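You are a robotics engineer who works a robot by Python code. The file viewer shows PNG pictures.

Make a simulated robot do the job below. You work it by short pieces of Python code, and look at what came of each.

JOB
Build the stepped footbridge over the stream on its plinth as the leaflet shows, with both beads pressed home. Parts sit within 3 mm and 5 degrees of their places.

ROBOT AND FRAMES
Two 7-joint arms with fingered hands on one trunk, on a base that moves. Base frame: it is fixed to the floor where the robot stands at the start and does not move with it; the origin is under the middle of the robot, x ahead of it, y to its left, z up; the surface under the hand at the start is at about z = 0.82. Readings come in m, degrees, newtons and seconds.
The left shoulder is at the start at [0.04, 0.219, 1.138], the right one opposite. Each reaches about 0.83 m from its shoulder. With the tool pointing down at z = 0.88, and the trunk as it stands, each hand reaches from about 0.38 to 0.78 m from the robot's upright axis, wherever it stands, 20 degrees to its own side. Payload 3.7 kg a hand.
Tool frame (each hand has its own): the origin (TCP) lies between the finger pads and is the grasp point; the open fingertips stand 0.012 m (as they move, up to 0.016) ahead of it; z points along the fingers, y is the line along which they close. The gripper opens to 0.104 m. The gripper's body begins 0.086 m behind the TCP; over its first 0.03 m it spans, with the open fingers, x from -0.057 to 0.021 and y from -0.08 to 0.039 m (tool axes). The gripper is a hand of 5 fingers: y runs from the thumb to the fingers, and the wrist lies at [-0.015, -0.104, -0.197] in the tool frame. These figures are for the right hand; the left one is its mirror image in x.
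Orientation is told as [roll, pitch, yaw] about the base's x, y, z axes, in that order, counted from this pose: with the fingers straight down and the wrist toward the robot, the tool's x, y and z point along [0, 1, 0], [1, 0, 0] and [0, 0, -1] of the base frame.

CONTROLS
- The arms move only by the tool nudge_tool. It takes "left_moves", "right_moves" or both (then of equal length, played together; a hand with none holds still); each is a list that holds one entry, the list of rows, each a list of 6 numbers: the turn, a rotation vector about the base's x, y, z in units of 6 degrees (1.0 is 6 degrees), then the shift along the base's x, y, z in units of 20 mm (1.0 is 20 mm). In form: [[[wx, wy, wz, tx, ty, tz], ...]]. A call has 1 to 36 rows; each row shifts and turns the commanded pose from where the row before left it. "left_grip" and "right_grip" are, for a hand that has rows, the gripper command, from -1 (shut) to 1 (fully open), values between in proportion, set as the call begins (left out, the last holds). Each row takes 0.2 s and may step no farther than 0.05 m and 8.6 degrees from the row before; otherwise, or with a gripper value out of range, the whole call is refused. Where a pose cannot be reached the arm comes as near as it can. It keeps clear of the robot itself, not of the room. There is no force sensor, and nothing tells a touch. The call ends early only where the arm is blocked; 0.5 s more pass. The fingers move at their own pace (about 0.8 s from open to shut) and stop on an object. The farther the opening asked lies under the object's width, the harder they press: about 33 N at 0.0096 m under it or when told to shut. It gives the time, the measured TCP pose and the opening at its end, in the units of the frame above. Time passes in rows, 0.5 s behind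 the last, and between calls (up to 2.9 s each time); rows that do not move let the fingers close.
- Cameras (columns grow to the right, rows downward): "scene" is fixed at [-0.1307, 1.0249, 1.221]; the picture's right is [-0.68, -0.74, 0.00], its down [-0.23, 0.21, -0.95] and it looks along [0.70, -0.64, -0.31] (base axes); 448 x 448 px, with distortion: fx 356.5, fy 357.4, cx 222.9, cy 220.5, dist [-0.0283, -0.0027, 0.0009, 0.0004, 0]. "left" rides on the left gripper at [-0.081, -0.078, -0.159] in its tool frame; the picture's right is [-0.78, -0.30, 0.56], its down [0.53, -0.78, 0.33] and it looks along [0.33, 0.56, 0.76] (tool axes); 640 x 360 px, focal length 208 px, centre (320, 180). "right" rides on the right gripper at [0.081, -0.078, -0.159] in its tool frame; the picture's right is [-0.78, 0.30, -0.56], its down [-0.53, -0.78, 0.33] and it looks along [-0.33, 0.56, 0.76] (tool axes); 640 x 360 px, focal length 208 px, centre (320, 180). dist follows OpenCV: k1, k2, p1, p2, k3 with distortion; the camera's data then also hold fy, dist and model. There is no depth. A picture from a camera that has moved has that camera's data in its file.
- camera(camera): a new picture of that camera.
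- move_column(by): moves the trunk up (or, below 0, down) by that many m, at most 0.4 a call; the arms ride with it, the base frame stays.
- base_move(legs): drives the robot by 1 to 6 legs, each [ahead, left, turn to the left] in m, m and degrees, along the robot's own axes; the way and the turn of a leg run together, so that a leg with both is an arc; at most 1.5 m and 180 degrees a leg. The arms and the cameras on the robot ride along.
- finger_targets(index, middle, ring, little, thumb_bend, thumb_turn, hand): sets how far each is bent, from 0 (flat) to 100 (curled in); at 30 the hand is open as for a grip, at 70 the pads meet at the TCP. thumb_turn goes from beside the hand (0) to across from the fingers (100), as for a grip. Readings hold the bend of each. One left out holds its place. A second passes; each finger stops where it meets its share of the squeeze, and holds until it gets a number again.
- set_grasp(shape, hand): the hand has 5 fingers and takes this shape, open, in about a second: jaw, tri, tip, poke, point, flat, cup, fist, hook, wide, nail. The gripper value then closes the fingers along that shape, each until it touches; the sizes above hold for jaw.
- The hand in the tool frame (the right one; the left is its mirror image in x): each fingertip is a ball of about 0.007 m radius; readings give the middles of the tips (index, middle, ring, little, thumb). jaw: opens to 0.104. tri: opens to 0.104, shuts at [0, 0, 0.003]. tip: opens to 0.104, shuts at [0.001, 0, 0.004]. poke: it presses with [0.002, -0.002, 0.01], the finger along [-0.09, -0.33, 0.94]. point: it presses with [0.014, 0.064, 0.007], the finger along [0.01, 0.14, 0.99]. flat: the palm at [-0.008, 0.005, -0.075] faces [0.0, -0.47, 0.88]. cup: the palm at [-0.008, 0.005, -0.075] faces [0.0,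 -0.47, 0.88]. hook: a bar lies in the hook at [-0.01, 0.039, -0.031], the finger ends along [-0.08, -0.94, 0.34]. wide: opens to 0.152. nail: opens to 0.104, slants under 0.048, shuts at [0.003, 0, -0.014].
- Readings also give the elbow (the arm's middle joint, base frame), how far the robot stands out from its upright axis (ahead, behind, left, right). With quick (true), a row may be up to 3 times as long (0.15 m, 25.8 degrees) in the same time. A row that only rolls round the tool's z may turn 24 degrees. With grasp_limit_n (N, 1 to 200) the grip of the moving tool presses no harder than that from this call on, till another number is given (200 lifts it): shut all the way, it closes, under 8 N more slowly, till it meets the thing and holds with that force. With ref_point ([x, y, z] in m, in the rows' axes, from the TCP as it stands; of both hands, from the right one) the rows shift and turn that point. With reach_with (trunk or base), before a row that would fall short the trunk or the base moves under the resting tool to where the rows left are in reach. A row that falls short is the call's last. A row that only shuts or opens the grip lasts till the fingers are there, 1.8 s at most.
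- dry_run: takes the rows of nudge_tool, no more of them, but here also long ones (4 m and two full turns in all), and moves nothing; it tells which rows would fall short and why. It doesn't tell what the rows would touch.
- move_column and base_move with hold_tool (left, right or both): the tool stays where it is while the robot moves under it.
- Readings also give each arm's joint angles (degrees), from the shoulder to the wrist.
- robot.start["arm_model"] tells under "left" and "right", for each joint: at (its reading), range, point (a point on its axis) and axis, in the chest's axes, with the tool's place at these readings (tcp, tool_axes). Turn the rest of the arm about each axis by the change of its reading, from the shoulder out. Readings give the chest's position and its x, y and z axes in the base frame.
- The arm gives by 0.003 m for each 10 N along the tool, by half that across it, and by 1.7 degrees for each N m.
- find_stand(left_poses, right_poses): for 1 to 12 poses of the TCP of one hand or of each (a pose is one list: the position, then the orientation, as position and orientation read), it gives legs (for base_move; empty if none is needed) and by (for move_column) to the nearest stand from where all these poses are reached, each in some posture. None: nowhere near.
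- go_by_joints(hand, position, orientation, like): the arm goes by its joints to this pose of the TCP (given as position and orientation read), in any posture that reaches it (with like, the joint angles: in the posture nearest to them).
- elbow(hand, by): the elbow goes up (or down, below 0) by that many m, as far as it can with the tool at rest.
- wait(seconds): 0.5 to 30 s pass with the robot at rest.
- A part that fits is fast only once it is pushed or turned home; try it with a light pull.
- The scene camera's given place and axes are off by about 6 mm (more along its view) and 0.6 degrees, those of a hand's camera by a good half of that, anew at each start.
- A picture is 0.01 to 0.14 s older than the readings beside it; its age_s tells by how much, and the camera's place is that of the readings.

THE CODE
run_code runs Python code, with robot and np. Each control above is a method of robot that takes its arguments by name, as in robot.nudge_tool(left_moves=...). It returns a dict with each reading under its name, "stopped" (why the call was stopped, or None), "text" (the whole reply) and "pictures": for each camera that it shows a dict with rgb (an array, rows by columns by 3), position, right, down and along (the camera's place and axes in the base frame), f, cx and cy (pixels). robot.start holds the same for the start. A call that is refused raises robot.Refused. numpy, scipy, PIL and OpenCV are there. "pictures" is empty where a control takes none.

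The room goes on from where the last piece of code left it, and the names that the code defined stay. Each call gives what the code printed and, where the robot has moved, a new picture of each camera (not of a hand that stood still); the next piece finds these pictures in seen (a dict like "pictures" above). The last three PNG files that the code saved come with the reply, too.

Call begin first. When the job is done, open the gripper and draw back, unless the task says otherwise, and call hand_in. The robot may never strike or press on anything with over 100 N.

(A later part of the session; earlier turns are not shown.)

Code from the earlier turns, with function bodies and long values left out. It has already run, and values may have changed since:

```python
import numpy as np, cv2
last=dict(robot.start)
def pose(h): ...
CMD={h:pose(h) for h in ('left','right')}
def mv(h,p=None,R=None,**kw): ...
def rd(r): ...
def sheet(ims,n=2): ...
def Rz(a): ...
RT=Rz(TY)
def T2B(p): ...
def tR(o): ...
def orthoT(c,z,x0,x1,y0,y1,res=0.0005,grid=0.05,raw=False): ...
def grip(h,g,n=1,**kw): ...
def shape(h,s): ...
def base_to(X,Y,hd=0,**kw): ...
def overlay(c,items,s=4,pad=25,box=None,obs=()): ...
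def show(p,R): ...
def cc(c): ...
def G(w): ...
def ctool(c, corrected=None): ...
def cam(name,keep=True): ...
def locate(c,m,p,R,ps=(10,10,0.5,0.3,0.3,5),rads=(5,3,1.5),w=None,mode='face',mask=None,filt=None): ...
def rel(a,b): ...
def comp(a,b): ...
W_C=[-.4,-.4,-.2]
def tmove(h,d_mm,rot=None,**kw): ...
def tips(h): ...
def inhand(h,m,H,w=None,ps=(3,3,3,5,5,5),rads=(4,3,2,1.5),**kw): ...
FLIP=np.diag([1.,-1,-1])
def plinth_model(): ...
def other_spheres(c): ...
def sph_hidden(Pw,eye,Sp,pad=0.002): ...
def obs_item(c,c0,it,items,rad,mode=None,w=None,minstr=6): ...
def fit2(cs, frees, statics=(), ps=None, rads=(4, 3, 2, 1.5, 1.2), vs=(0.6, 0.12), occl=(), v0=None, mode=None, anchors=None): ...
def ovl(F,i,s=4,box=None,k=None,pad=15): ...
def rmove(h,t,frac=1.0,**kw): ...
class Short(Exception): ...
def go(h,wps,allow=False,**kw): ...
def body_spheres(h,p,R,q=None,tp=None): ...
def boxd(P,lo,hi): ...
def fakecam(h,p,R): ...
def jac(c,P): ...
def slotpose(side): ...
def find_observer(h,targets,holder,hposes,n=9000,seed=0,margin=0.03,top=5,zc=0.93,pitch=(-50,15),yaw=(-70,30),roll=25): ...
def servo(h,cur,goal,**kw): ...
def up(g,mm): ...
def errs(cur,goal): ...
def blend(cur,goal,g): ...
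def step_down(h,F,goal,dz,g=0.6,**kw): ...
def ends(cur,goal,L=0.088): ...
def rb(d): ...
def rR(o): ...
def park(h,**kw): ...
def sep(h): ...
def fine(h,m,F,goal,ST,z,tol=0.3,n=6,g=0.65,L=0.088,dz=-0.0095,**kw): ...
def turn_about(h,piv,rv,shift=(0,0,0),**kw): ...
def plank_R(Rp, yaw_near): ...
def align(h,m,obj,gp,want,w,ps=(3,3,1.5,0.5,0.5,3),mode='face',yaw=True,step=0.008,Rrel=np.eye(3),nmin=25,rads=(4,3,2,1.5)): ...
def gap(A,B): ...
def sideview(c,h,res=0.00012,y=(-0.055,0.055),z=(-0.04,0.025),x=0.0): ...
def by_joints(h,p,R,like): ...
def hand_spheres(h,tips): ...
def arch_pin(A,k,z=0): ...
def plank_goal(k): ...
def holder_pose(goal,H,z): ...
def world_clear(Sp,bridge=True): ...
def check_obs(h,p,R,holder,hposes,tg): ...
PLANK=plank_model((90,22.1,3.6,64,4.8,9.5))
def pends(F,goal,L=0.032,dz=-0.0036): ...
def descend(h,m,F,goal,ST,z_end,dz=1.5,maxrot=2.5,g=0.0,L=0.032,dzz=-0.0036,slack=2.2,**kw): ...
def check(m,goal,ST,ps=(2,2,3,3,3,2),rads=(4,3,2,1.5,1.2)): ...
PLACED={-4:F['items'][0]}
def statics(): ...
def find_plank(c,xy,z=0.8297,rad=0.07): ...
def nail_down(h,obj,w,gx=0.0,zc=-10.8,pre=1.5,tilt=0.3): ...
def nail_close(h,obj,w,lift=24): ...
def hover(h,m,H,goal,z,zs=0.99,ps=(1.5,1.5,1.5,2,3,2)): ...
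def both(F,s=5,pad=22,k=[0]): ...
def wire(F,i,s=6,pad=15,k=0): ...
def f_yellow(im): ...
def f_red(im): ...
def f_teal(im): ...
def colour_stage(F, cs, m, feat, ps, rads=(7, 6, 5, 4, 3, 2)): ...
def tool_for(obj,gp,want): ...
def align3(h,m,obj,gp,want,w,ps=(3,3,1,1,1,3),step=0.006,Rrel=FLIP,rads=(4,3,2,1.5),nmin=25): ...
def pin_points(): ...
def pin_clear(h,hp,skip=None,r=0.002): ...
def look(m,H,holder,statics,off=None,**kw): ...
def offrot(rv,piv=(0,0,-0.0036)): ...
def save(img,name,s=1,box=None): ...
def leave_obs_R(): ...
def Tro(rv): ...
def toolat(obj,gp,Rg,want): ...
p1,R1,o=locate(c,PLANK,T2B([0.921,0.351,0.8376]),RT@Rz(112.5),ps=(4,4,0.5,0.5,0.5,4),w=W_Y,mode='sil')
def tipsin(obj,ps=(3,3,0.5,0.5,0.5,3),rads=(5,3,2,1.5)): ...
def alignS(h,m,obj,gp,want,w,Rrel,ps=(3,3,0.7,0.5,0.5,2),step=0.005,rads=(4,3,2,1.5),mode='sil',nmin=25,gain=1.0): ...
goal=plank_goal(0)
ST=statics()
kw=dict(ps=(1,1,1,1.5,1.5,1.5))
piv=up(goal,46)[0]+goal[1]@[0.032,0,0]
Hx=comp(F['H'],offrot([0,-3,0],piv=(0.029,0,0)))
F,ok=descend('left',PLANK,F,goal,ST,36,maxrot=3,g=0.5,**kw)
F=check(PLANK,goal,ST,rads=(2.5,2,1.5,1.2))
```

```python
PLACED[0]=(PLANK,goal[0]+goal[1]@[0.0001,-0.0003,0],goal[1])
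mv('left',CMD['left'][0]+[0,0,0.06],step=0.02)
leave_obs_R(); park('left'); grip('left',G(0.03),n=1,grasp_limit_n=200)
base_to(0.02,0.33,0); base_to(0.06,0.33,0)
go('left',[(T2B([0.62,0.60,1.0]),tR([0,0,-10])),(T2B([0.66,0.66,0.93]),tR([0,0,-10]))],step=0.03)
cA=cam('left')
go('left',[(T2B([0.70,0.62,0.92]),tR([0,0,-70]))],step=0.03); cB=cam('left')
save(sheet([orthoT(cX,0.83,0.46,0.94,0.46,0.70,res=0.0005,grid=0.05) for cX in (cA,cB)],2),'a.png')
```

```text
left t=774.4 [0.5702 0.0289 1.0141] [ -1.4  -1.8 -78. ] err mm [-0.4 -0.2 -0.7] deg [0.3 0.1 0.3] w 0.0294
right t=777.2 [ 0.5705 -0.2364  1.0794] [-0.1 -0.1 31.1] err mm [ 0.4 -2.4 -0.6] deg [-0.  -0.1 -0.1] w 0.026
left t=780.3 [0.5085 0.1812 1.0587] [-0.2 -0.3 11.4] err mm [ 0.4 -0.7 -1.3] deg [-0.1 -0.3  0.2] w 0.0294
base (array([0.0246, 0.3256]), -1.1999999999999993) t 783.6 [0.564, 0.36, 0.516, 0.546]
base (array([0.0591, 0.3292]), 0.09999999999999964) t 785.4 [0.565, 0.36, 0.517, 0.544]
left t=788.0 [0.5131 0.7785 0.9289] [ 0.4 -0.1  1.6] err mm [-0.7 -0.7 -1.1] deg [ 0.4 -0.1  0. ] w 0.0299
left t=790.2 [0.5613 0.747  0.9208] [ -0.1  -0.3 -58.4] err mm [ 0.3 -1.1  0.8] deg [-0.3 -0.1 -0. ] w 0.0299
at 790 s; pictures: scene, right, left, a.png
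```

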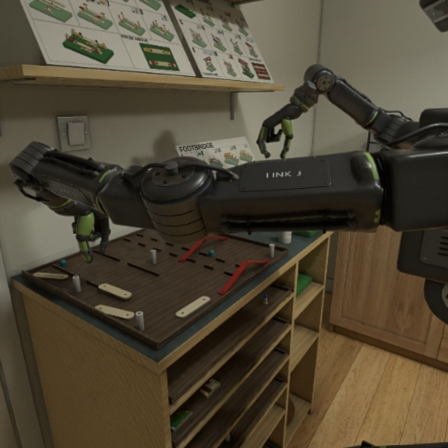

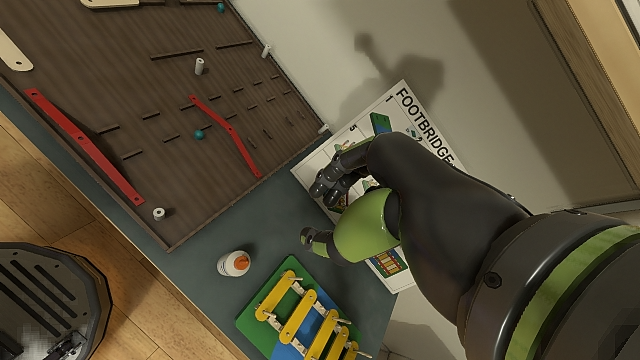

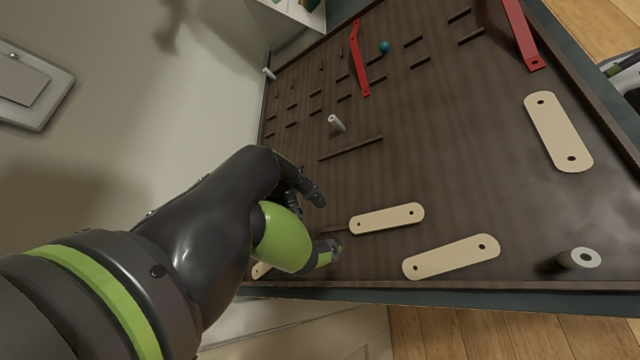

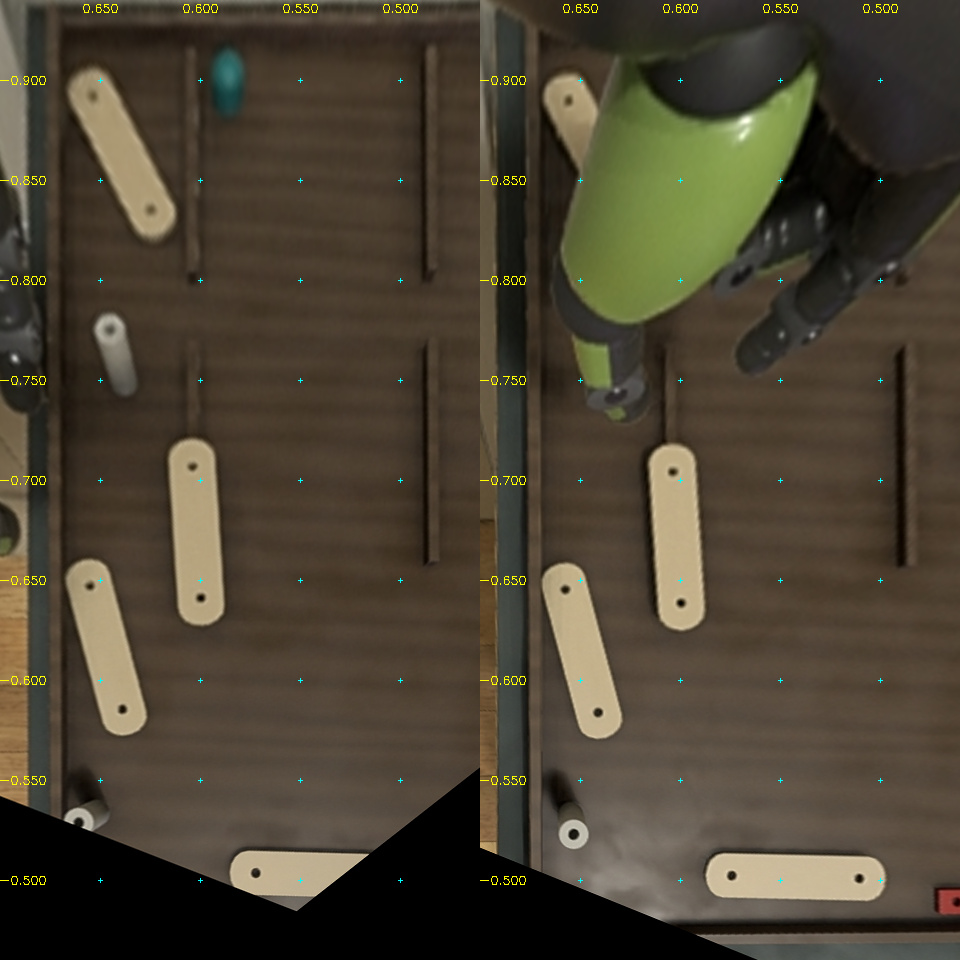

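```python
CR0={1:([0.503,0.542,0.8297],89),2:([0.672,0.602,0.8376],3.5),3:([0.615,0.648,0.8297],15),4:([0.862,0.640,0.8297],27)}
F=fit2([cA,cB],[(PLANK,T2B(v[0]),RT@Rz(v[1])) for v in CR0.values()],ps=[(4,4,3,6,4,4)]*4,rads=(4,3,2,1.5,1.2),vs=(0.7,0.15))
CRM={k:F['items'][i][1:] for i,k in enumerate(CR0)}
for k in CRM: print(k,show(*CRM[k]))
print(F['e'],F['n']); save(sheet([wire(F,0,k=1,s=6),wire(F,1,k=1,s=6)]),'a.png')
```

```text
1 (array([501.7, 540.9, 828.4]), array([ 1.1,  0.5, 88.8]))
2 (array([670.3, 602.7, 837.8]), array([-3.9,  0. ,  3.7]))
3 (array([615.7, 648.3, 829.5]), array([ 1.2, -0.4, 14.9]))
4 (array([864.4, 640.9, 828.3]), array([-3.4, -0.3, 27.3]))
0.13701276659075862 [[59, 118, 117, 115], [88, 115, 112, 0]]
at 790 s; pictures: a.png
```

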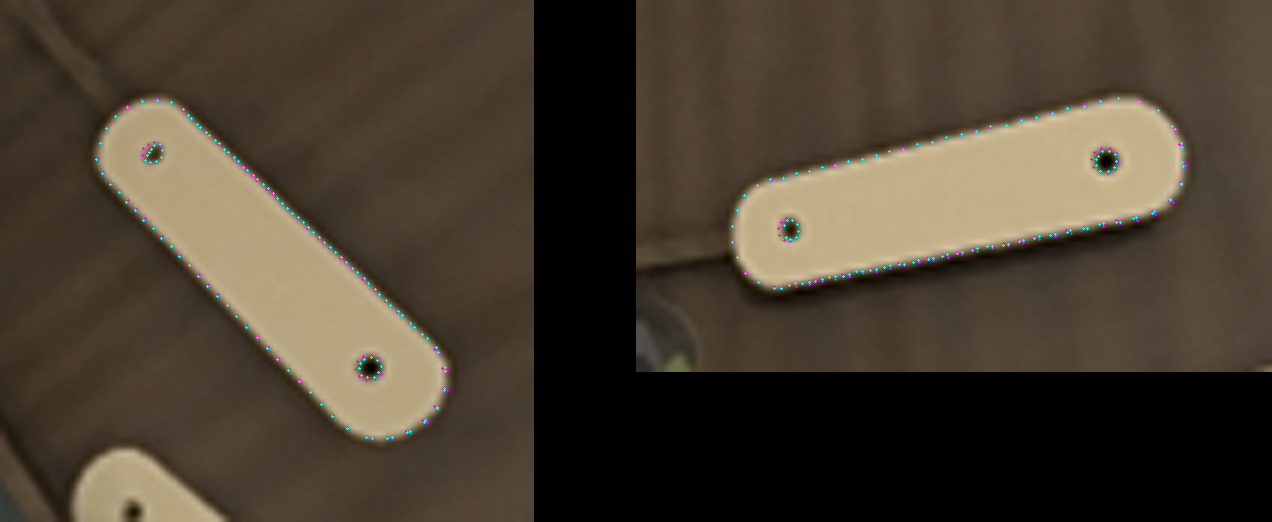

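```python
shape('left','tri'); grip('left',G(0.031),n=2); print(tips('left'))
obj=(CRM[2][0],RT@Rz(3.7)); Rg=obj[1]@FLIP; gp=np.array([0.0,0,-0.0022]); want=np.array([1.0,0,3.7])
go('left',[(toolat(obj,gp,Rg,want+[0,0,28]),Rg)],step=0.015)
obj,c,o,t=alignS('left',PLANK,obj,gp,want+[0,0,5],W_C,FLIP,ps=(3,3,0.7,0.7,0.5,2))
obj,c,o,t=alignS('left',PLANK,obj,gp,want,W_C,FLIP,step=0.003)
obj,c,o,t=alignS('left',PLANK,obj,gp,None,W_C,FLIP); print(tips('left'),CMD['left'][0][2],ctool(c)[0][2])
save(overlay(cc(c),[(PLANK,*obj)],6,obs=[o],pad=40),'a.png')
```

```text
[[-8.8, 22.2, 4.0], [9.0, 22.8, 3.2], [0.3, -22.2, 2.5]]
left t=795.0 [0.5327 0.722  0.8681] [  0.2   0.1 -74.6] err mm [-1.7 -2.9  0.8] deg [ 0.1 -0.2  0.1] w 0.0327
 seen [ 0.3 -1.8 32.1] [ 0.3 -0.2 -0.1] e 0.24 n 57 [669.4 603.  837.1]
 seen [0.2 1.4 9.3] [0.5 0.  0.2] e 0.15 n 52 [670.3 601.5 836.6]
 seen [1.4 0.3 4.8] [0.7 0.1 0. ] e 0.21 n 51 [670.5 601.7 836. ]
[[-9.0, 22.9, 3.9], [9.0, 22.8, 3.2], [0.3, -22.2, 2.5]] 0.8383761645617609 0.838582022425356
at 798 s; pictures: scene, left, a.png
```

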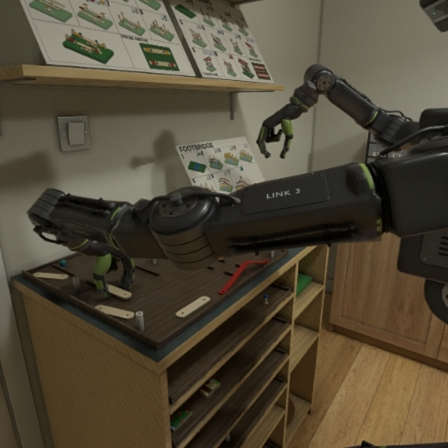

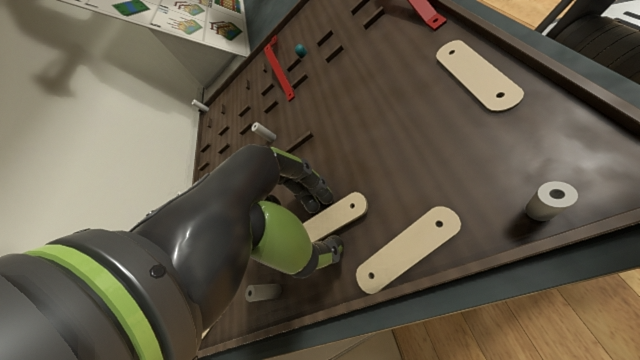

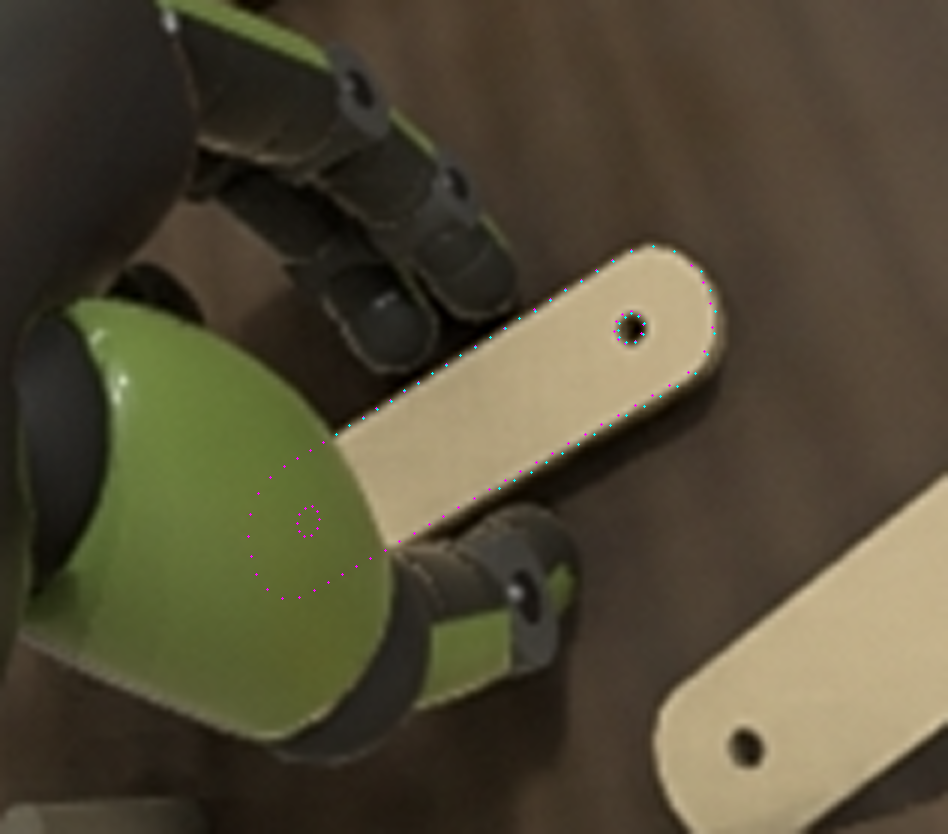

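```python
mv('left',CMD['left'][0]+[0,0,0.0004],quiet=True)
r=grip('left',-1,n=4,grasp_limit_n=8); print(sep('left'),tips('left'))
obj,c,o,t=alignS('left',PLANK,obj,gp,None,W_C,FLIP,ps=(3,3,1,4,3,4),rads=(6,4,3,2,1.5)); HL=rel(ctool(c),obj)
mv('left',CMD['left'][0]+[0,0,0.02],step=0.006,quiet=True); print(sep('left'))
HL,c,cur,o=inhand('left',PLANK,HL,W_C,ps=(2,2,1,4,4,4),mode='sil',rads=(6,4,3,2,1.5)); print(show(*cur))
if sep('left')<28: raise Short('lost')
REST=(T2B([0.773,0.354,0.8376]),RT@Rz(90))
hp=holder_pose(REST,HL,20)
go('left',[(np.r_[CMD['left'][0][:2],0.89],CMD['left'][1]),(np.r_[hp[0][:2],0.89],hp[1]),hp],step=0.02,ang=6)
HL,c,cur,o=inhand('left',PLANK,HL,W_C,ps=(2,2,1,4,4,4),mode='sil',rads=(6,4,3,2,1.5)); print(show(*cur),sep('left'))
save(sheet([overlay(cc(c),[(PLANK,*cur)],5,obs=[o],pad=40),orthoT(c,0.834,0.72,0.86,0.28,0.43,res=0.00025,grid=0.02)]),'a.png')
```

```text
32.15 [[-9.1, 14.0, 3.7], [8.4, 15.3, 2.8], [-0.4, -17.5, 2.0]]
 seen [2.3 0.7 5.2] [6.6 2.6 2. ] e 0.17 n 36 [671.3 601.  835.5]
32.95
in hand [1.8 0.6 3.3] shift [-0.4 -0.4  0.3] rot [-0.2  0.7 -1. ] e 0.16 n 36
(array([670.4, 601.2, 855.3]), array([ 6.5, -3.3,  2.8]))
left t=806.4 [0.6871 0.5    0.8605] [-3.  -6.2 12.8] err mm [ 1.7 -0.4 -0.4] deg [0.2 0.3 0.1] w 0.0167
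in hand [ 1.8 -0.5  2.8] shift [ 0.  -1.1 -0.5] rot [-5.8 -3.3  1.1] e 0.14 n 35
(array([772.5, 353.9, 858. ]), array([-5.7,  2.7, 88.9])) 32.9
at 806 s; pictures: scene, left, a.png
```

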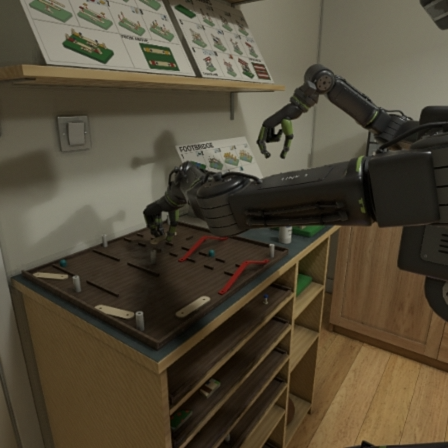

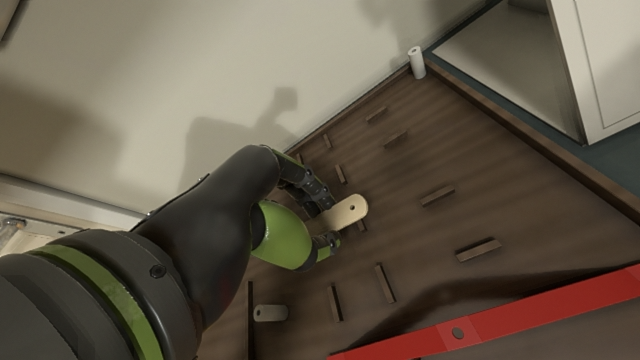

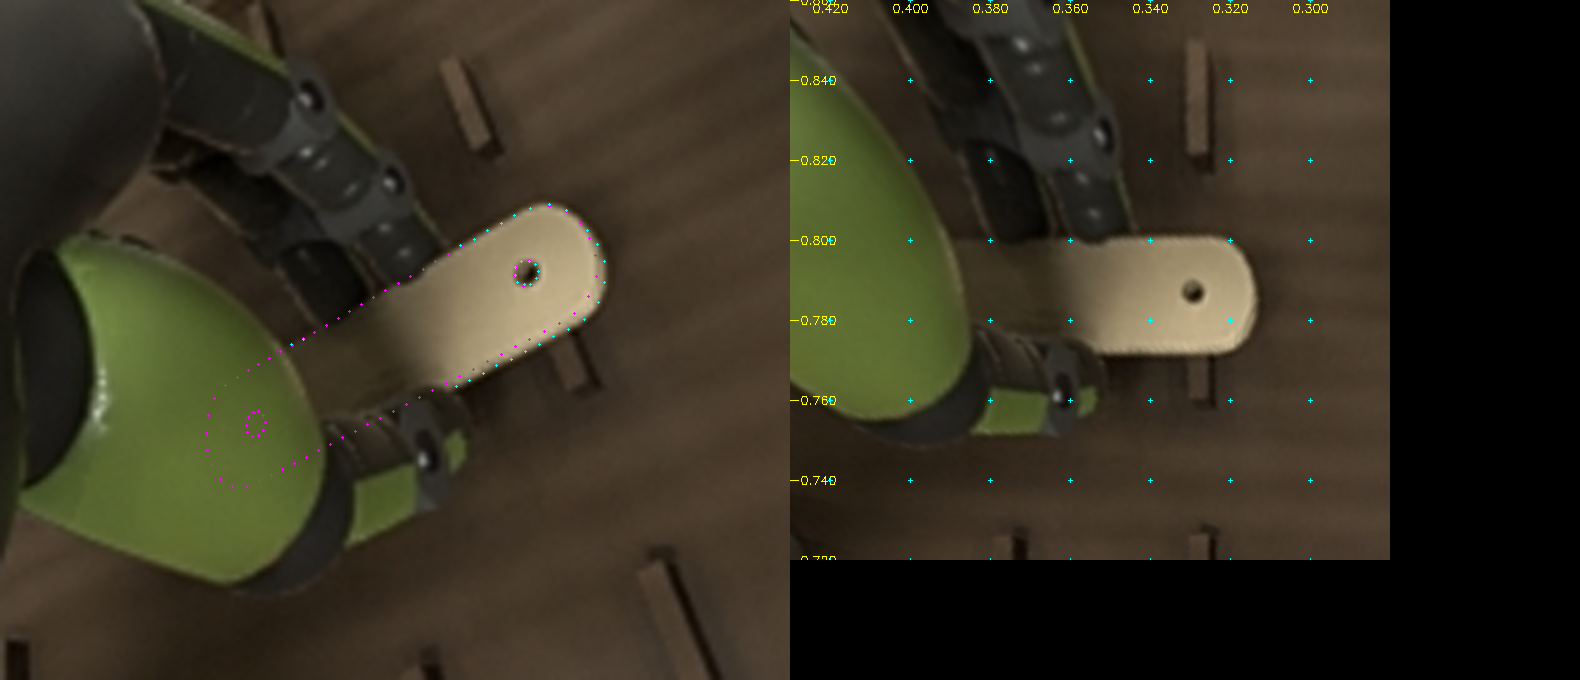

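```python
Rl=tR([0,0,1.5]); pT=T2B([0.773,0.352,0])-Rl@np.r_[HL[0][:2],0]
go('left',[(np.r_[pT[:2],0.85],Rl),(np.r_[pT[:2],0.8395],Rl)],step=0.005)
print(pose('left')[0][2]); 
if pose('left')[0][2]>0.840: mv('left',CMD['left'][0]-[0,0,pose('left')[0][2]-0.8395],quiet=True)
grip('left',G(0.032),n=3)
mv('left',CMD['left'][0]+[0,0,0.045],step=0.01,quiet=True)
r=grip('left',1.0,n=3,grasp_limit_n=200); print(tips('left'))
go('left',[(T2B([0.773,0.352,0.88]),tR([0,0,-90]))],step=0.02,ang=7)
c=cam('left'); p1,R1,o=locate(c,PLANK,T2B([0.773,0.352,0.8376]),RT@Rz(90),ps=(5,5,0.5,0.5,0.5,4),w=W_C,mode='sil',rads=(6,4,3,2,1.5)); print(show(p1,R1),o['e'],o['n'])
save(overlay(cc(c),[(PLANK,p1,R1)],6,obs=[o],pad=40),'a.png')
```

```text
left t=808.4 [0.6874 0.4982 0.8405] [ 0.3  0.  13.1] err mm [ 0.1 -0.4  1. ] deg [ 0.3  0.1 -0. ] w 0.0167
0.8405
[[-9.7, 53.9, 3.9], [9.4, 59.1, 3.9], [-0.3, -60.2, 1.2]]
NOTE {'left hand out of reach, approached as far as the arm can': 'row 7 (row 7: the arm is stretched; short by 0.001 m and 6.0 degrees)'}
left t=815.4 [0.6855 0.4975 0.8819] [  0.    0.1 -26.4] err mm [-0.9 -2.7  1.9] deg [ 0.1  0.1 52. ] w 0.1031
Traceback (most recent call last):
  File "code151", line 8, in <module>
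    go('left',[(T2B([0.773,0.352,0.88]),tR([0,0,-90]))],step=0.02,ang=7)
    ~~^^^^^^^^^^^^^^^^^^^^^^^^^^^^^^^^^^^^^^^^^^^^^^^^^^^^^^^^^^^^^^^^^^
  File "code48", line 6, in go
    if r.get('bad') and not allow: raise Short('move fell short')
                                   ^^^^^^^^^^^^^^^^^^^^^^^^^^^^^^
Short: move fell short
at 815 s; pictures: scene, left
```

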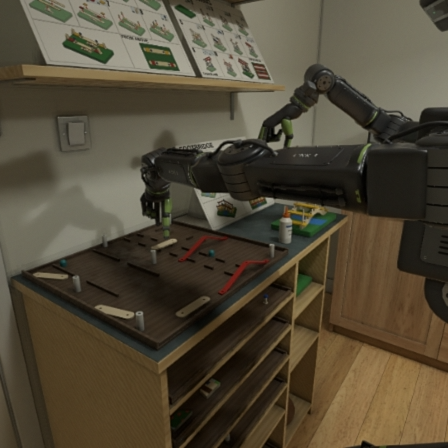

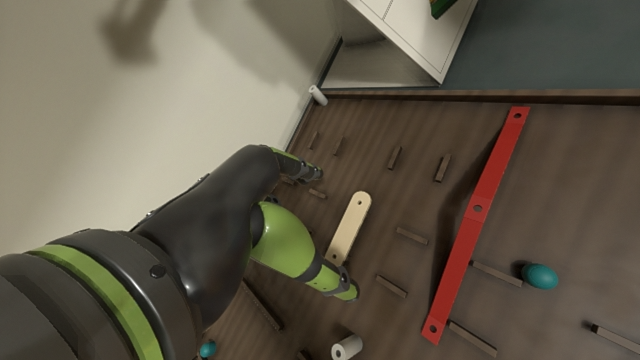

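```python
base_to(0.108,0.30,-28,hold_tool='left')
go('left',[(T2B([0.773,0.352,0.88]),tR([0,0,-90]))],step=0.02,ang=7); print(tips('left'))
c=cam('left'); p1,R1,o=locate(c,PLANK,T2B([0.773,0.352,0.8376]),RT@Rz(90),ps=(5,5,0.5,0.5,0.5,4),w=W_C,mode='sil',rads=(6,4,3,2,1.5)); print(show(p1,R1),o['e'],o['n'])
save(overlay(cc(c),[(PLANK,p1,R1)],6,obs=[o],pad=40),'a.png')
```

```text
base (array([0.1068, 0.3016]), -27.6) t 821.8 [0.639, 0.359, 0.565, 0.544]
left t=824.4 [0.6873 0.4983 0.8794] [ -0.2  -0.1 -78. ] err mm [ 0.9 -1.9 -0.6] deg [-0.1  0.2  0.4] w 0.1031
[[-9.7, 53.9, 3.9], [9.4, 59.1, 3.9], [-0.3, -60.2, 1.2]]
(array([772.2, 349.8, 837.5]), array([ 0. , -0. , 89.2])) 0.09305854719903942 86
at 824 s; pictures: scene, right, left, a.png
```

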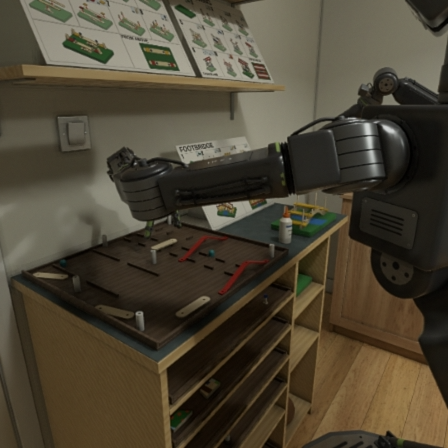

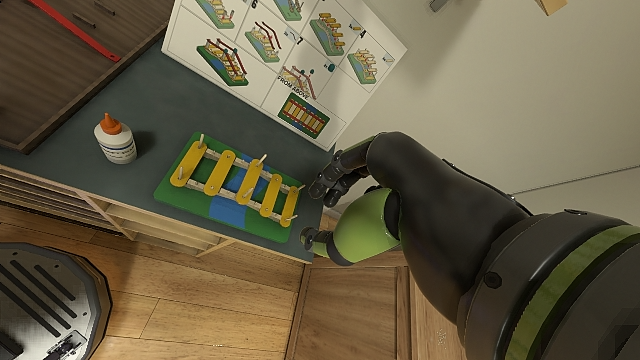

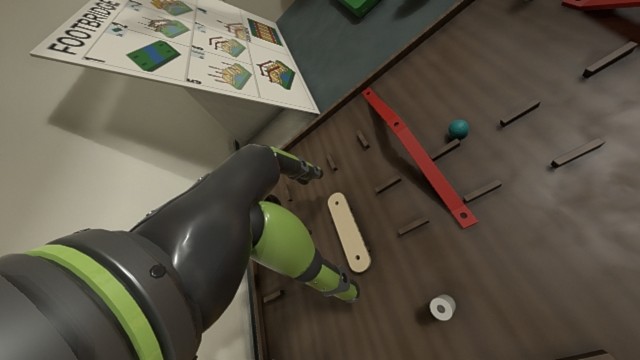

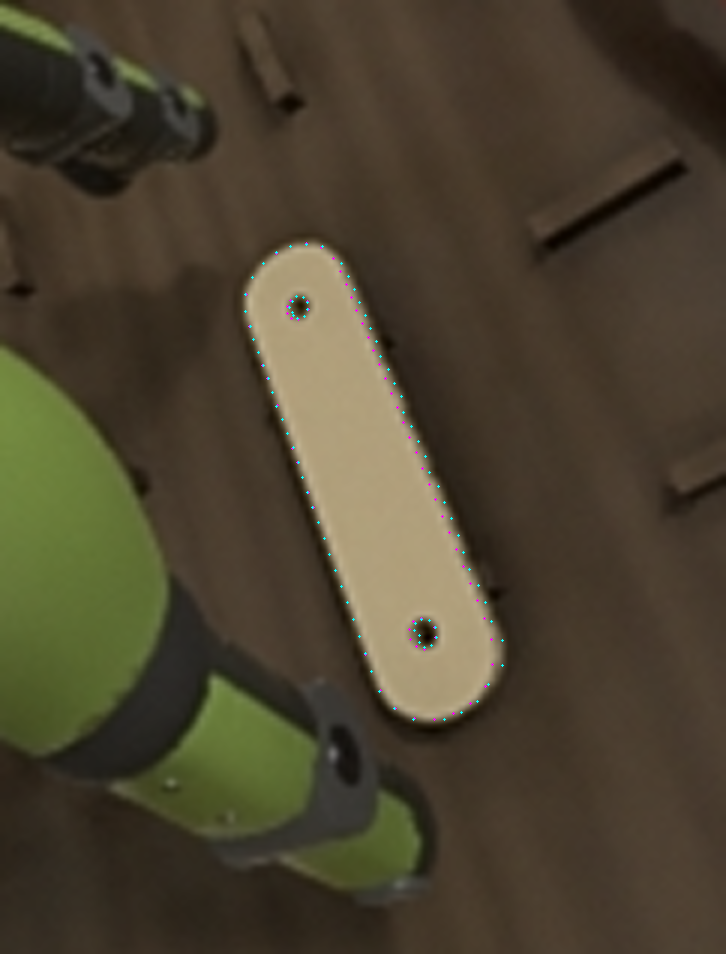

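```python
obj=(p1,R1)
shape('left','tri'); print(tips('left'))
for w_ in (0.104,0.098,0.092,0.086,0.100):
    grip('left',G(w_),n=2); print(w_,tips('left'),last['left_bend'])
```

```text
[[-9.7, 53.9, 3.9], [9.4, 59.1, 3.9], [-0.3, -60.2, 1.2]]
0.104 [[-9.7, 53.9, 3.9], [9.4, 59.1, 3.9], [-0.3, -60.2, 1.2]] [33.0, 30.0, 95.0, 96.0, 33.0, 97.0]
0.098 [[-9.6, 54.9, 4.1], [9.2, 56.1, 4.3], [0.0, -56.4, 3.5]] [33.0, 32.0, 95.0, 96.0, 33.0, 97.0]
0.092 [[-9.0, 53.1, 4.4], [8.6, 52.6, 3.9], [0.1, -53.6, 3.2]] [35.0, 35.0, 95.0, 96.0, 33.0, 98.0]
0.086 [[-8.8, 49.2, 3.9], [9.3, 49.7, 3.0], [-0.4, -50.9, 2.9]] [37.0, 37.0, 95.0, 96.0, 37.0, 98.0]
0.1 [[-9.7, 57.0, 2.9], [8.6, 57.1, 4.4], [0.1, -58.4, 1.9]] [32.0, 31.0, 95.0, 96.0, 33.0, 97.0]
at 834 s; pictures: scene, left
```

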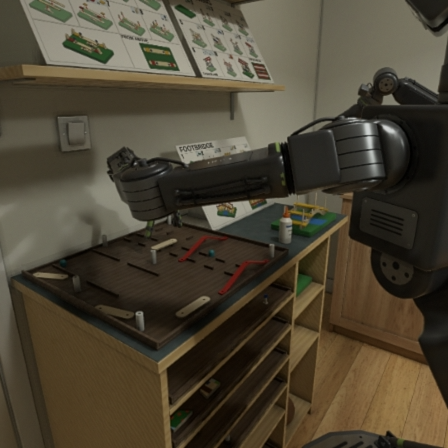

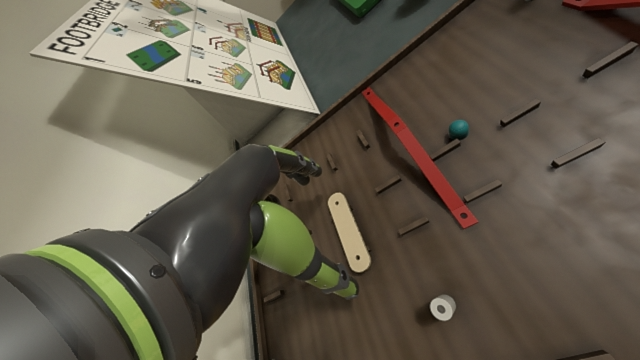

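```python
obj=(obj[0],RT@Rz(show(*obj)[1][2])); Rg=tR([0,0,show(*obj)[1][2]-180]); Rrel=obj[1].T@Rg; gp=np.array([0,0,-0.0018]); want=np.array([0,1.0,3.5])
go('left',[(toolat(obj,gp,Rg,want+[0,0,16]),Rg)],step=0.012)
obj,c,o,t=alignS('left',PLANK,obj,gp,want+[0,0,3],W_C,Rrel,ps=(3,3,0.3,0.3,0.3,2))
obj,c,o,t=alignS('left',PLANK,obj,gp,want,W_C,Rrel,step=0.003,ps=(3,3,0.3,0.3,0.3,2))
obj,c,o,t=alignS('left',PLANK,obj,gp,None,W_C,Rrel,ps=(3,3,0.3,0.3,0.3,2)); print(tips('left'),CMD['left'][0][2],ctool(c)[0][2])
if abs(t[0][0])>0.0004: 
    tmove('left',[t[0][0]*1000*0.8,0,0],quiet=True); obj,c,o,t=alignS('left',PLANK,obj,gp,None,W_C,Rrel,ps=(3,3,0.3,0.3,0.3,2))
r=grip('left',-1,n=3,grasp_limit_n=5); print(sep('left'),tips('left'))
obj,c,o,t=alignS('left',PLANK,obj,gp,None,W_C,Rrel,ps=(3,3,0.5,2,1,3)); HL=rel(ctool(c),obj)
mv('left',CMD['left'][0]+[0,0,0.008],step=0.004,quiet=True); print(sep('left'),tips('left'))
for i in range(3):
    HL,c,cur,o=inhand('left',PLANK,HL,W_C,ps=(2,2,1,3,3,3),mode='sil',rads=(5,4,3,2,1.5)); rd(robot.wait(seconds=2)); print(sep('left'),tips('left'))
save(overlay(cc(c),[(PLANK,*cur)],6,obs=[o],pad=30),'a.png')
```

```text
left t=835.5 [0.6862 0.4984 0.8553] [  0.   -0.1 -78.9] err mm [ 0.3 -0.5  0.1] deg [-0.1 -0.   0.3] w 0.0959
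 seen [-1.4 -0.7 19.6] [0.3 0.  0.2] e 0.12 n 84 [770.5 349.7 837.3]
 seen [-0.6  0.5  5.9] [0.4 0.1 0.2] e 0.13 n 78 [770.6 352.2 837. ]
 seen [1.  1.7 5.1] [ 0.4 -0.  -0.2] e 0.12 n 75 [772.1 347.8 837.1]
[[-9.7, 57.0, 2.9], [8.6, 57.1, 4.4], [0.1, -58.4, 1.9]] 0.8396882415244072 0.8404007635747917
 seen [0.5 1.6 4.4] [ 0.2  0.1 -0.2] e 0.11 n 74 [772.8 350.8 837.1]
95.5 [[-9.2, 44.2, 5.0], [9.8, 51.6, 4.4], [-0.2, -47.6, 3.0]]
 seen [2.8 3.5 4.5] [ 0.4  0.3 -2.9] e 0.13 n 68 [774.7 348.8 837.2]
95.5 [[-9.2, 44.2, 5.0], [9.8, 51.6, 4.4], [-0.2, -47.6, 3.0]]
in hand [2.8 3.  2.6] shift [ 0.  -0.5 -0. ] rot [0.1 1.4 0. ] e 0.10 n 71
95.5 [[-9.2, 44.2, 5.0], [9.8, 51.6, 4.4], [-0.2, -47.6, 3.0]]
in hand [2.8 3.  2.7] shift [0.  0.  0.1] rot [0.  0.3 0. ] e 0.10 n 71
95.5 [[-9.2, 44.2, 5.0], [9.8, 51.6, 4.4], [-0.2, -47.6, 3.0]]
in hand [2.9 3.  2.7] shift [0. 0. 0.] rot [-0.   0.2  0. ] e 0.10 n 71
95.75 [[-8.1, 44.7, 4.3], [9.8, 51.6, 4.4], [-0.2, -47.6, 3.0]]
at 846 s; pictures: scene, left, a.png
```

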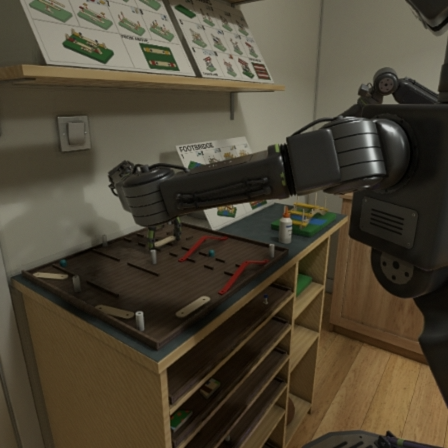

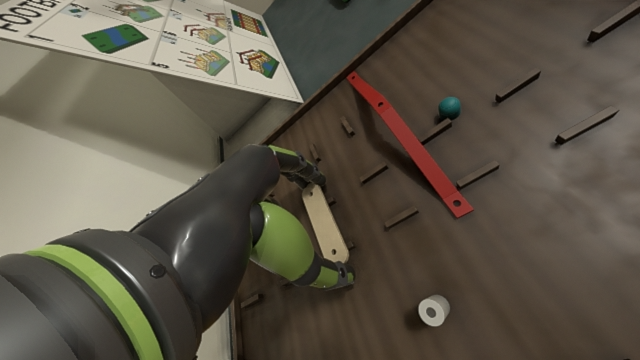

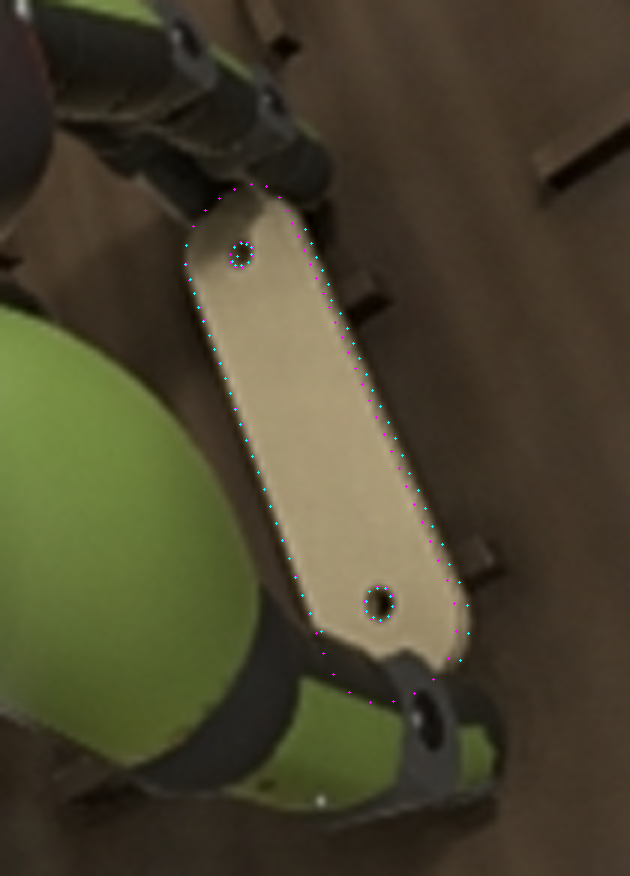

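```python
def end_grip(h,obj,bias=-1.5,yaw=None,N=5):
    sg=1 if h=='left' else -1
    a=show(*obj)[1][2]; obj=(obj[0],RT@Rz(a)); y=(a-yaw+90)%180-90+yaw
    Rg=tR([0,0,y]); Rrel=obj[1].T@Rg; gp=np.array([0,0,-0.0018]); want=np.array([bias*sg,1.3,3.8]); ps=(3,3,0.2,0.3,0.3,2)
    go(h,[(toolat(obj,gp,Rg,want+[0,0,12]),Rg)],step=0.01,quiet=True)
    obj,c,o,t=alignS(h,PLANK,obj,gp,want+[0,0,2],W_C,Rrel,ps=ps)
    for i in range(3):
        obj,c,o,t=alignS(h,PLANK,obj,gp,None,W_C,Rrel,ps=ps); e=t[0]*1000-want
        if np.abs(e).max()<0.6: break
        tmove(h,e*0.8,step=0.003,quiet=True)
    r=grip(h,-1,n=3,grasp_limit_n=N); print(sep(h),tips(h))
    obj,c,o,t=alignS(h,PLANK,obj,gp,None,W_C,Rrel,ps=(3,3,0.3,1,1,3),rads=(6,4,3,2,1.5)); H=rel(ctool(c),obj)
    mv(h,CMD[h][0]+[0,0,0.008],step=0.004,quiet=True)
    H,c,cur,o=inhand(h,PLANK,H,W_C,ps=(2,2,1,3,3,3),mode='sil',rads=(5,4,3,2,1.5))
    tp=np.array(last[h+'_fingertips']); print(sep(h),'tips in plank frame',np.round((tp[[0,1,4]]-H[0])@H[1]*1000,1).tolist())
    save(overlay(cc(c),[(PLANK,*cur)],6,obs=[o],pad=30),'a.png'); return H
mv('left',CMD['left'][0]-[0,0,0.008],step=0.004,quiet=True)
grip('left',G(0.10),n=3,grasp_limit_n=200); print(tips('left'))
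mv('left',CMD['left'][0]+[0,0,0.012],step=0.006,quiet=True)
obj,c,o,t=alignS('left',PLANK,(T2B([0.7747,0.3488,0.8373]),obj[1]),gp,None,W_C,Rrel,ps=(3,3,0.2,0.3,0.3,3))
HL=end_grip('left',obj,bias=-1.5,yaw=-90)
```

```text
[[-9.3, 56.8, 4.2], [8.0, 56.2, 3.7], [0.3, -58.6, 2.3]]
 seen [ 3.1  4.3 16. ] [ 0.5  0.2 -3. ] e 0.14 n 85 [775.3 347.4 837.3]
 seen [-2.7 -0.3 16.1] [0.1 0.1 0.1] e 0.11 n 85 [774.5 347.7 837.2]
 seen [-2.2  0.5  5.3] [0.2 0.2 0.2] e 0.13 n 80 [774.  347.4 837.2]
 seen [-1.6  1.1  4.3] [0.2 0.2 0.1] e 0.10 n 77 [773.7 347.4 837.1]
97.5 [[-9.1, 47.8, 4.1], [9.3, 52.8, 4.6], [0.1, -47.2, 2.9]]
 seen [1.8 4.4 4.3] [ 0.1  0.1 -4.7] e 0.09 n 73 [777.2 344.5 837.1]
in hand [1.6 4.3 2.3] shift [-0.3 -0.1 -0.3] rot [ 0.3  0.7 -0.3] e 0.09 n 69
97.5 tips in plank frame [[-42.4, 14.4, -1.4], [-49.0, -3.5, -2.0], [51.4, -2.9, -1.0]]
at 853 s; pictures: scene, left, a.png
```

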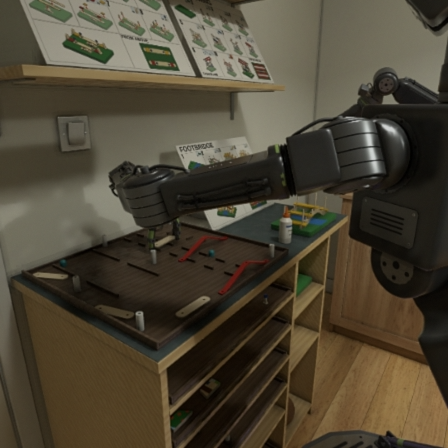

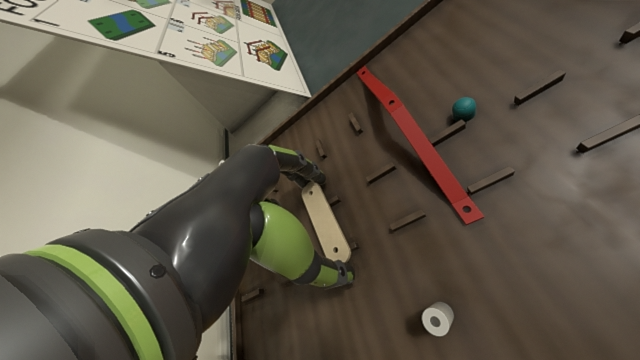

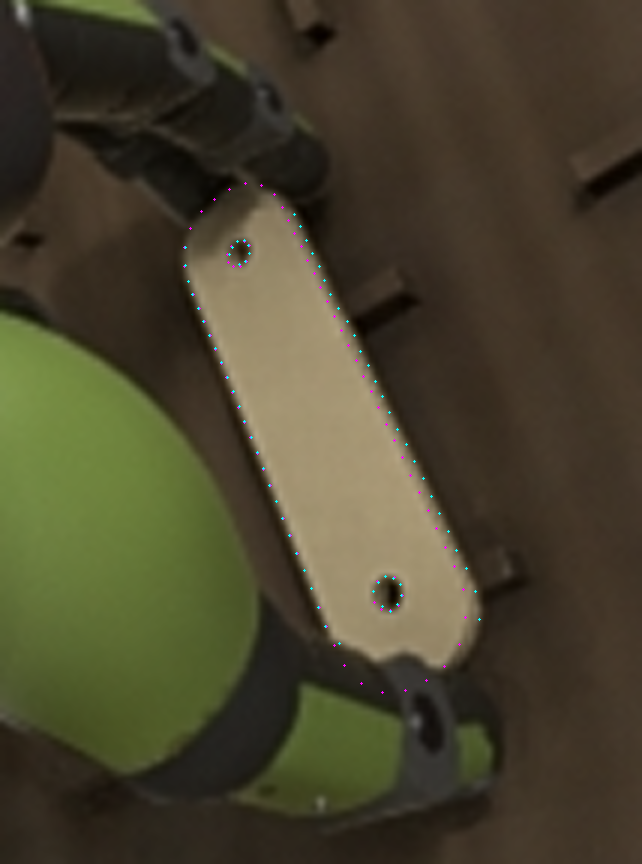

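```python
def end_grip(h,obj,bias=0,yaw=None,N=8,w=0.083):
    sg=1 if h=='left' else -1
    a=show(*obj)[1][2]; obj=(obj[0],RT@Rz(a)); y=(a-yaw+90)%180-90+yaw
    Rg=tR([0,0,y]); Rrel=obj[1].T@Rg; gp=np.array([0,0,-0.0018]); want=np.array([bias*sg,1.3,3.8]); ps=(3,3,0.2,0.3,0.3,2)
    go(h,[(toolat(obj,gp,Rg,want+[0,0,12]),Rg)],step=0.01,quiet=True)
    obj,c,o,t=alignS(h,PLANK,obj,gp,want+[0,0,2],W_C,Rrel,ps=ps)
    for i in range(4):
        obj,c,o,t=alignS(h,PLANK,obj,gp,None,W_C,Rrel,ps=ps); e=t[0]*1000-want
        if np.abs(e).max()<0.6: break
        tmove(h,e*0.8,step=0.003,quiet=True)
    for w_ in (0.090,w+0.0035,w):
        r=grip(h,G(w_),n=2,grasp_limit_n=N); print(w_,sep(h),tips(h))
    obj,c,o,t=alignS(h,PLANK,obj,gp,None,W_C,Rrel,ps=(3,3,0.3,1,1,3),rads=(6,4,3,2,1.5)); H=rel(ctool(c),obj)
    mv(h,CMD[h][0]+[0,0,0.008],step=0.004,quiet=True)
    H,c,cur,o=inhand(h,PLANK,H,W_C,ps=(2,2,2,3,3,3),mode='sil',rads=(6,5,4,3,2,1.5))
    tp=np.array(last[h+'_fingertips']); print(sep(h),'tips in plank frame',np.round((tp[[0,1,4]]-H[0])@H[1]*1000,1).tolist(),show(*cur))
    save(overlay(cc(c),[(PLANK,*cur)],6,obs=[o],pad=30),'a.png'); return H
mv('left',CMD['left'][0]-[0,0,0.008],step=0.004,quiet=True)
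grip('left',G(0.10),n=3,grasp_limit_n=200); print(tips('left'))
mv('left',CMD['left'][0]+[0,0,0.012],step=0.006,quiet=True)
obj,c,o,t=alignS('left',PLANK,(T2B([0.777,0.3445,0.8373]),RT@Rz(96.7)),gp,None,W_C,Rrel,ps=(3,3,0.2,0.3,0.3,3),rads=(6,4,3,2,1.5))
HL=end_grip('left',obj,bias=0,yaw=-90)
```

```text
[[-9.1, 56.4, 3.4], [8.9, 56.8, 4.8], [0.2, -57.5, 2.7]]
 seen [ 3.4  5.1 16.2] [-0.1  0.2 -4.4] e 0.18 n 85 [779.1 345.  837.4]
 seen [-1.5 -0.1 17. ] [-0.1  0.2 -0.5] e 0.12 n 84 [778.4 344.7 837.3]
 seen [-1.2 -0.2  5. ] [ 0.2  0.2 -0.1] e 0.14 n 76 [776.9 344.9 837.2]
 seen [0.3 1.8 5.1] [ 0.2  0.1 -0. ] e 0.13 n 75 [776.8 345.1 837.2]
 seen [-0.2  1.3  3.3] [0.2 0.2 0.1] e 0.10 n 75 [778.3 345.  837.2]
0.09 104.9 [[-8.8, 51.0, 4.1], [9.3, 52.6, 4.2], [0.1, -53.1, 3.0]]
0.08650000000000001 97.85 [[-9.5, 49.8, 3.9], [9.2, 49.3, 4.0], [0.0, -48.3, 2.9]]
0.083 97.94999999999999 [[-9.5, 49.8, 3.9], [8.8, 49.5, 3.5], [0.0, -48.3, 2.9]]
 seen [0.5 2.5 3.3] [ 0.1 -0.   1.7] e 0.09 n 69 [779.2 343.9 837.2]
in hand [0.4 2.4 1.2] shift [-0.1 -0.1 -0.2] rot [ 0.4  0.3 -0.2] e 0.09 n 69
97.94999999999999 tips in plank frame [[-47.6, 8.7, -2.2], [-46.9, -9.6, -1.8], [50.7, 1.8, -2.1]] (array([777. , 343.6, 844.2]), array([ 0. , -0.4, 95.1]))
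at 863 s; pictures: scene, left, a.png
```

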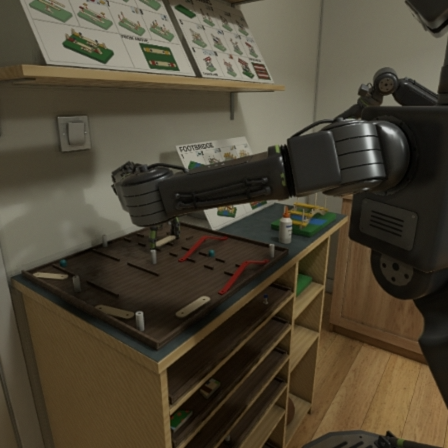

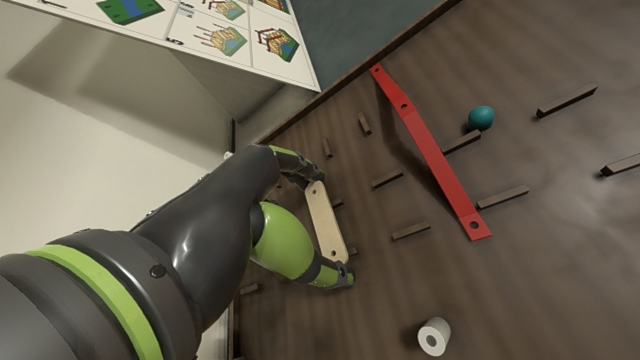

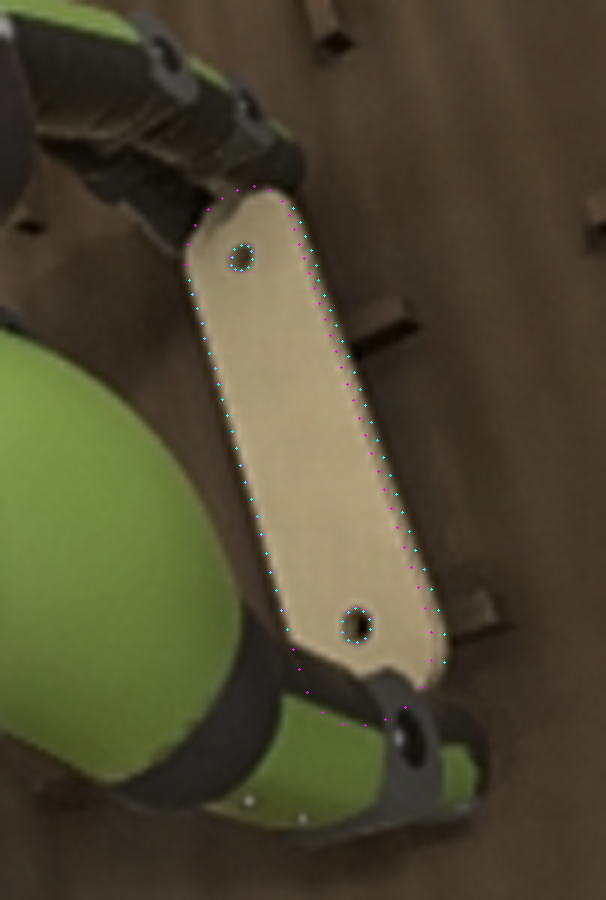

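```python
HL=(HL[0],HL[1]@Rz(180))
go('left',[(T2B([0.773,0.35,0.875]),CMD['left'][1]),(T2B([0.78,0.36,0.885]),tR([0,0,-15]))],step=0.012,ang=5)
H2,c,cur,o=inhand('left',PLANK,HL,W_C,ps=(2,2,1,2,2,3),mode='sil',rads=(5,4,3,2,1.5)); print(sep('left'),tips('left'))
if np.linalg.norm(H2[0]-HL[0])>0.0015 or sep('left')<96: raise Short('creep')
go('left',[(T2B([0.66,0.38,0.95]),tR([0,0,-20]))],step=0.02,ang=5); park('left',step=0.02,ang=5)
H2,c,cur,o=inhand('left',PLANK,HL,W_C,ps=(2,2,1,2,2,3),mode='sil',rads=(4,3,2,1.5)); print(sep('left'),tips('left'))
save(overlay(cc(c),[(PLANK,*cur)],6,obs=[o],pad=30),'a.png')
```

```text
left t=867.0 [0.6913 0.5069 0.8845] [-0.1 -0.2 -3.2] err mm [-0.4 -2.6 -0.5] deg [-0.1 -0.2  0.2] w 0.0849
in hand [0.4 2.  1.2] shift [-0.  -0.4 -0.1] rot [ 0.2 -0.3  0. ] e 0.08 n 54
97.25 [[-8.5, 48.4, 4.4], [8.8, 49.5, 3.5], [0.0, -48.3, 2.9]]
left t=868.9 [0.5693 0.5038 0.9492] [-0.1 -0.2 -8. ] err mm [-0.8 -1.2 -0.8] deg [-0.1 -0.2  0.4] w 0.0852
left t=872.1 [0.5983 0.3627 1.0616] [  0.1  -0.2 -15.8] err mm [-0.7 -3.1  1.6] deg [ 0.  -0.2  0.2] w 0.0852
in hand [0.5 2.1 1.3] shift [ 0.1 -0.3  0.1] rot [-0.  -0.1  0.1] e 0.11 n 63
98.4 [[-8.9, 48.6, 3.2], [9.3, 49.2, 3.7], [-0.7, -49.5, 3.2]]
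at 872 s; pictures: scene, left, a.png
```

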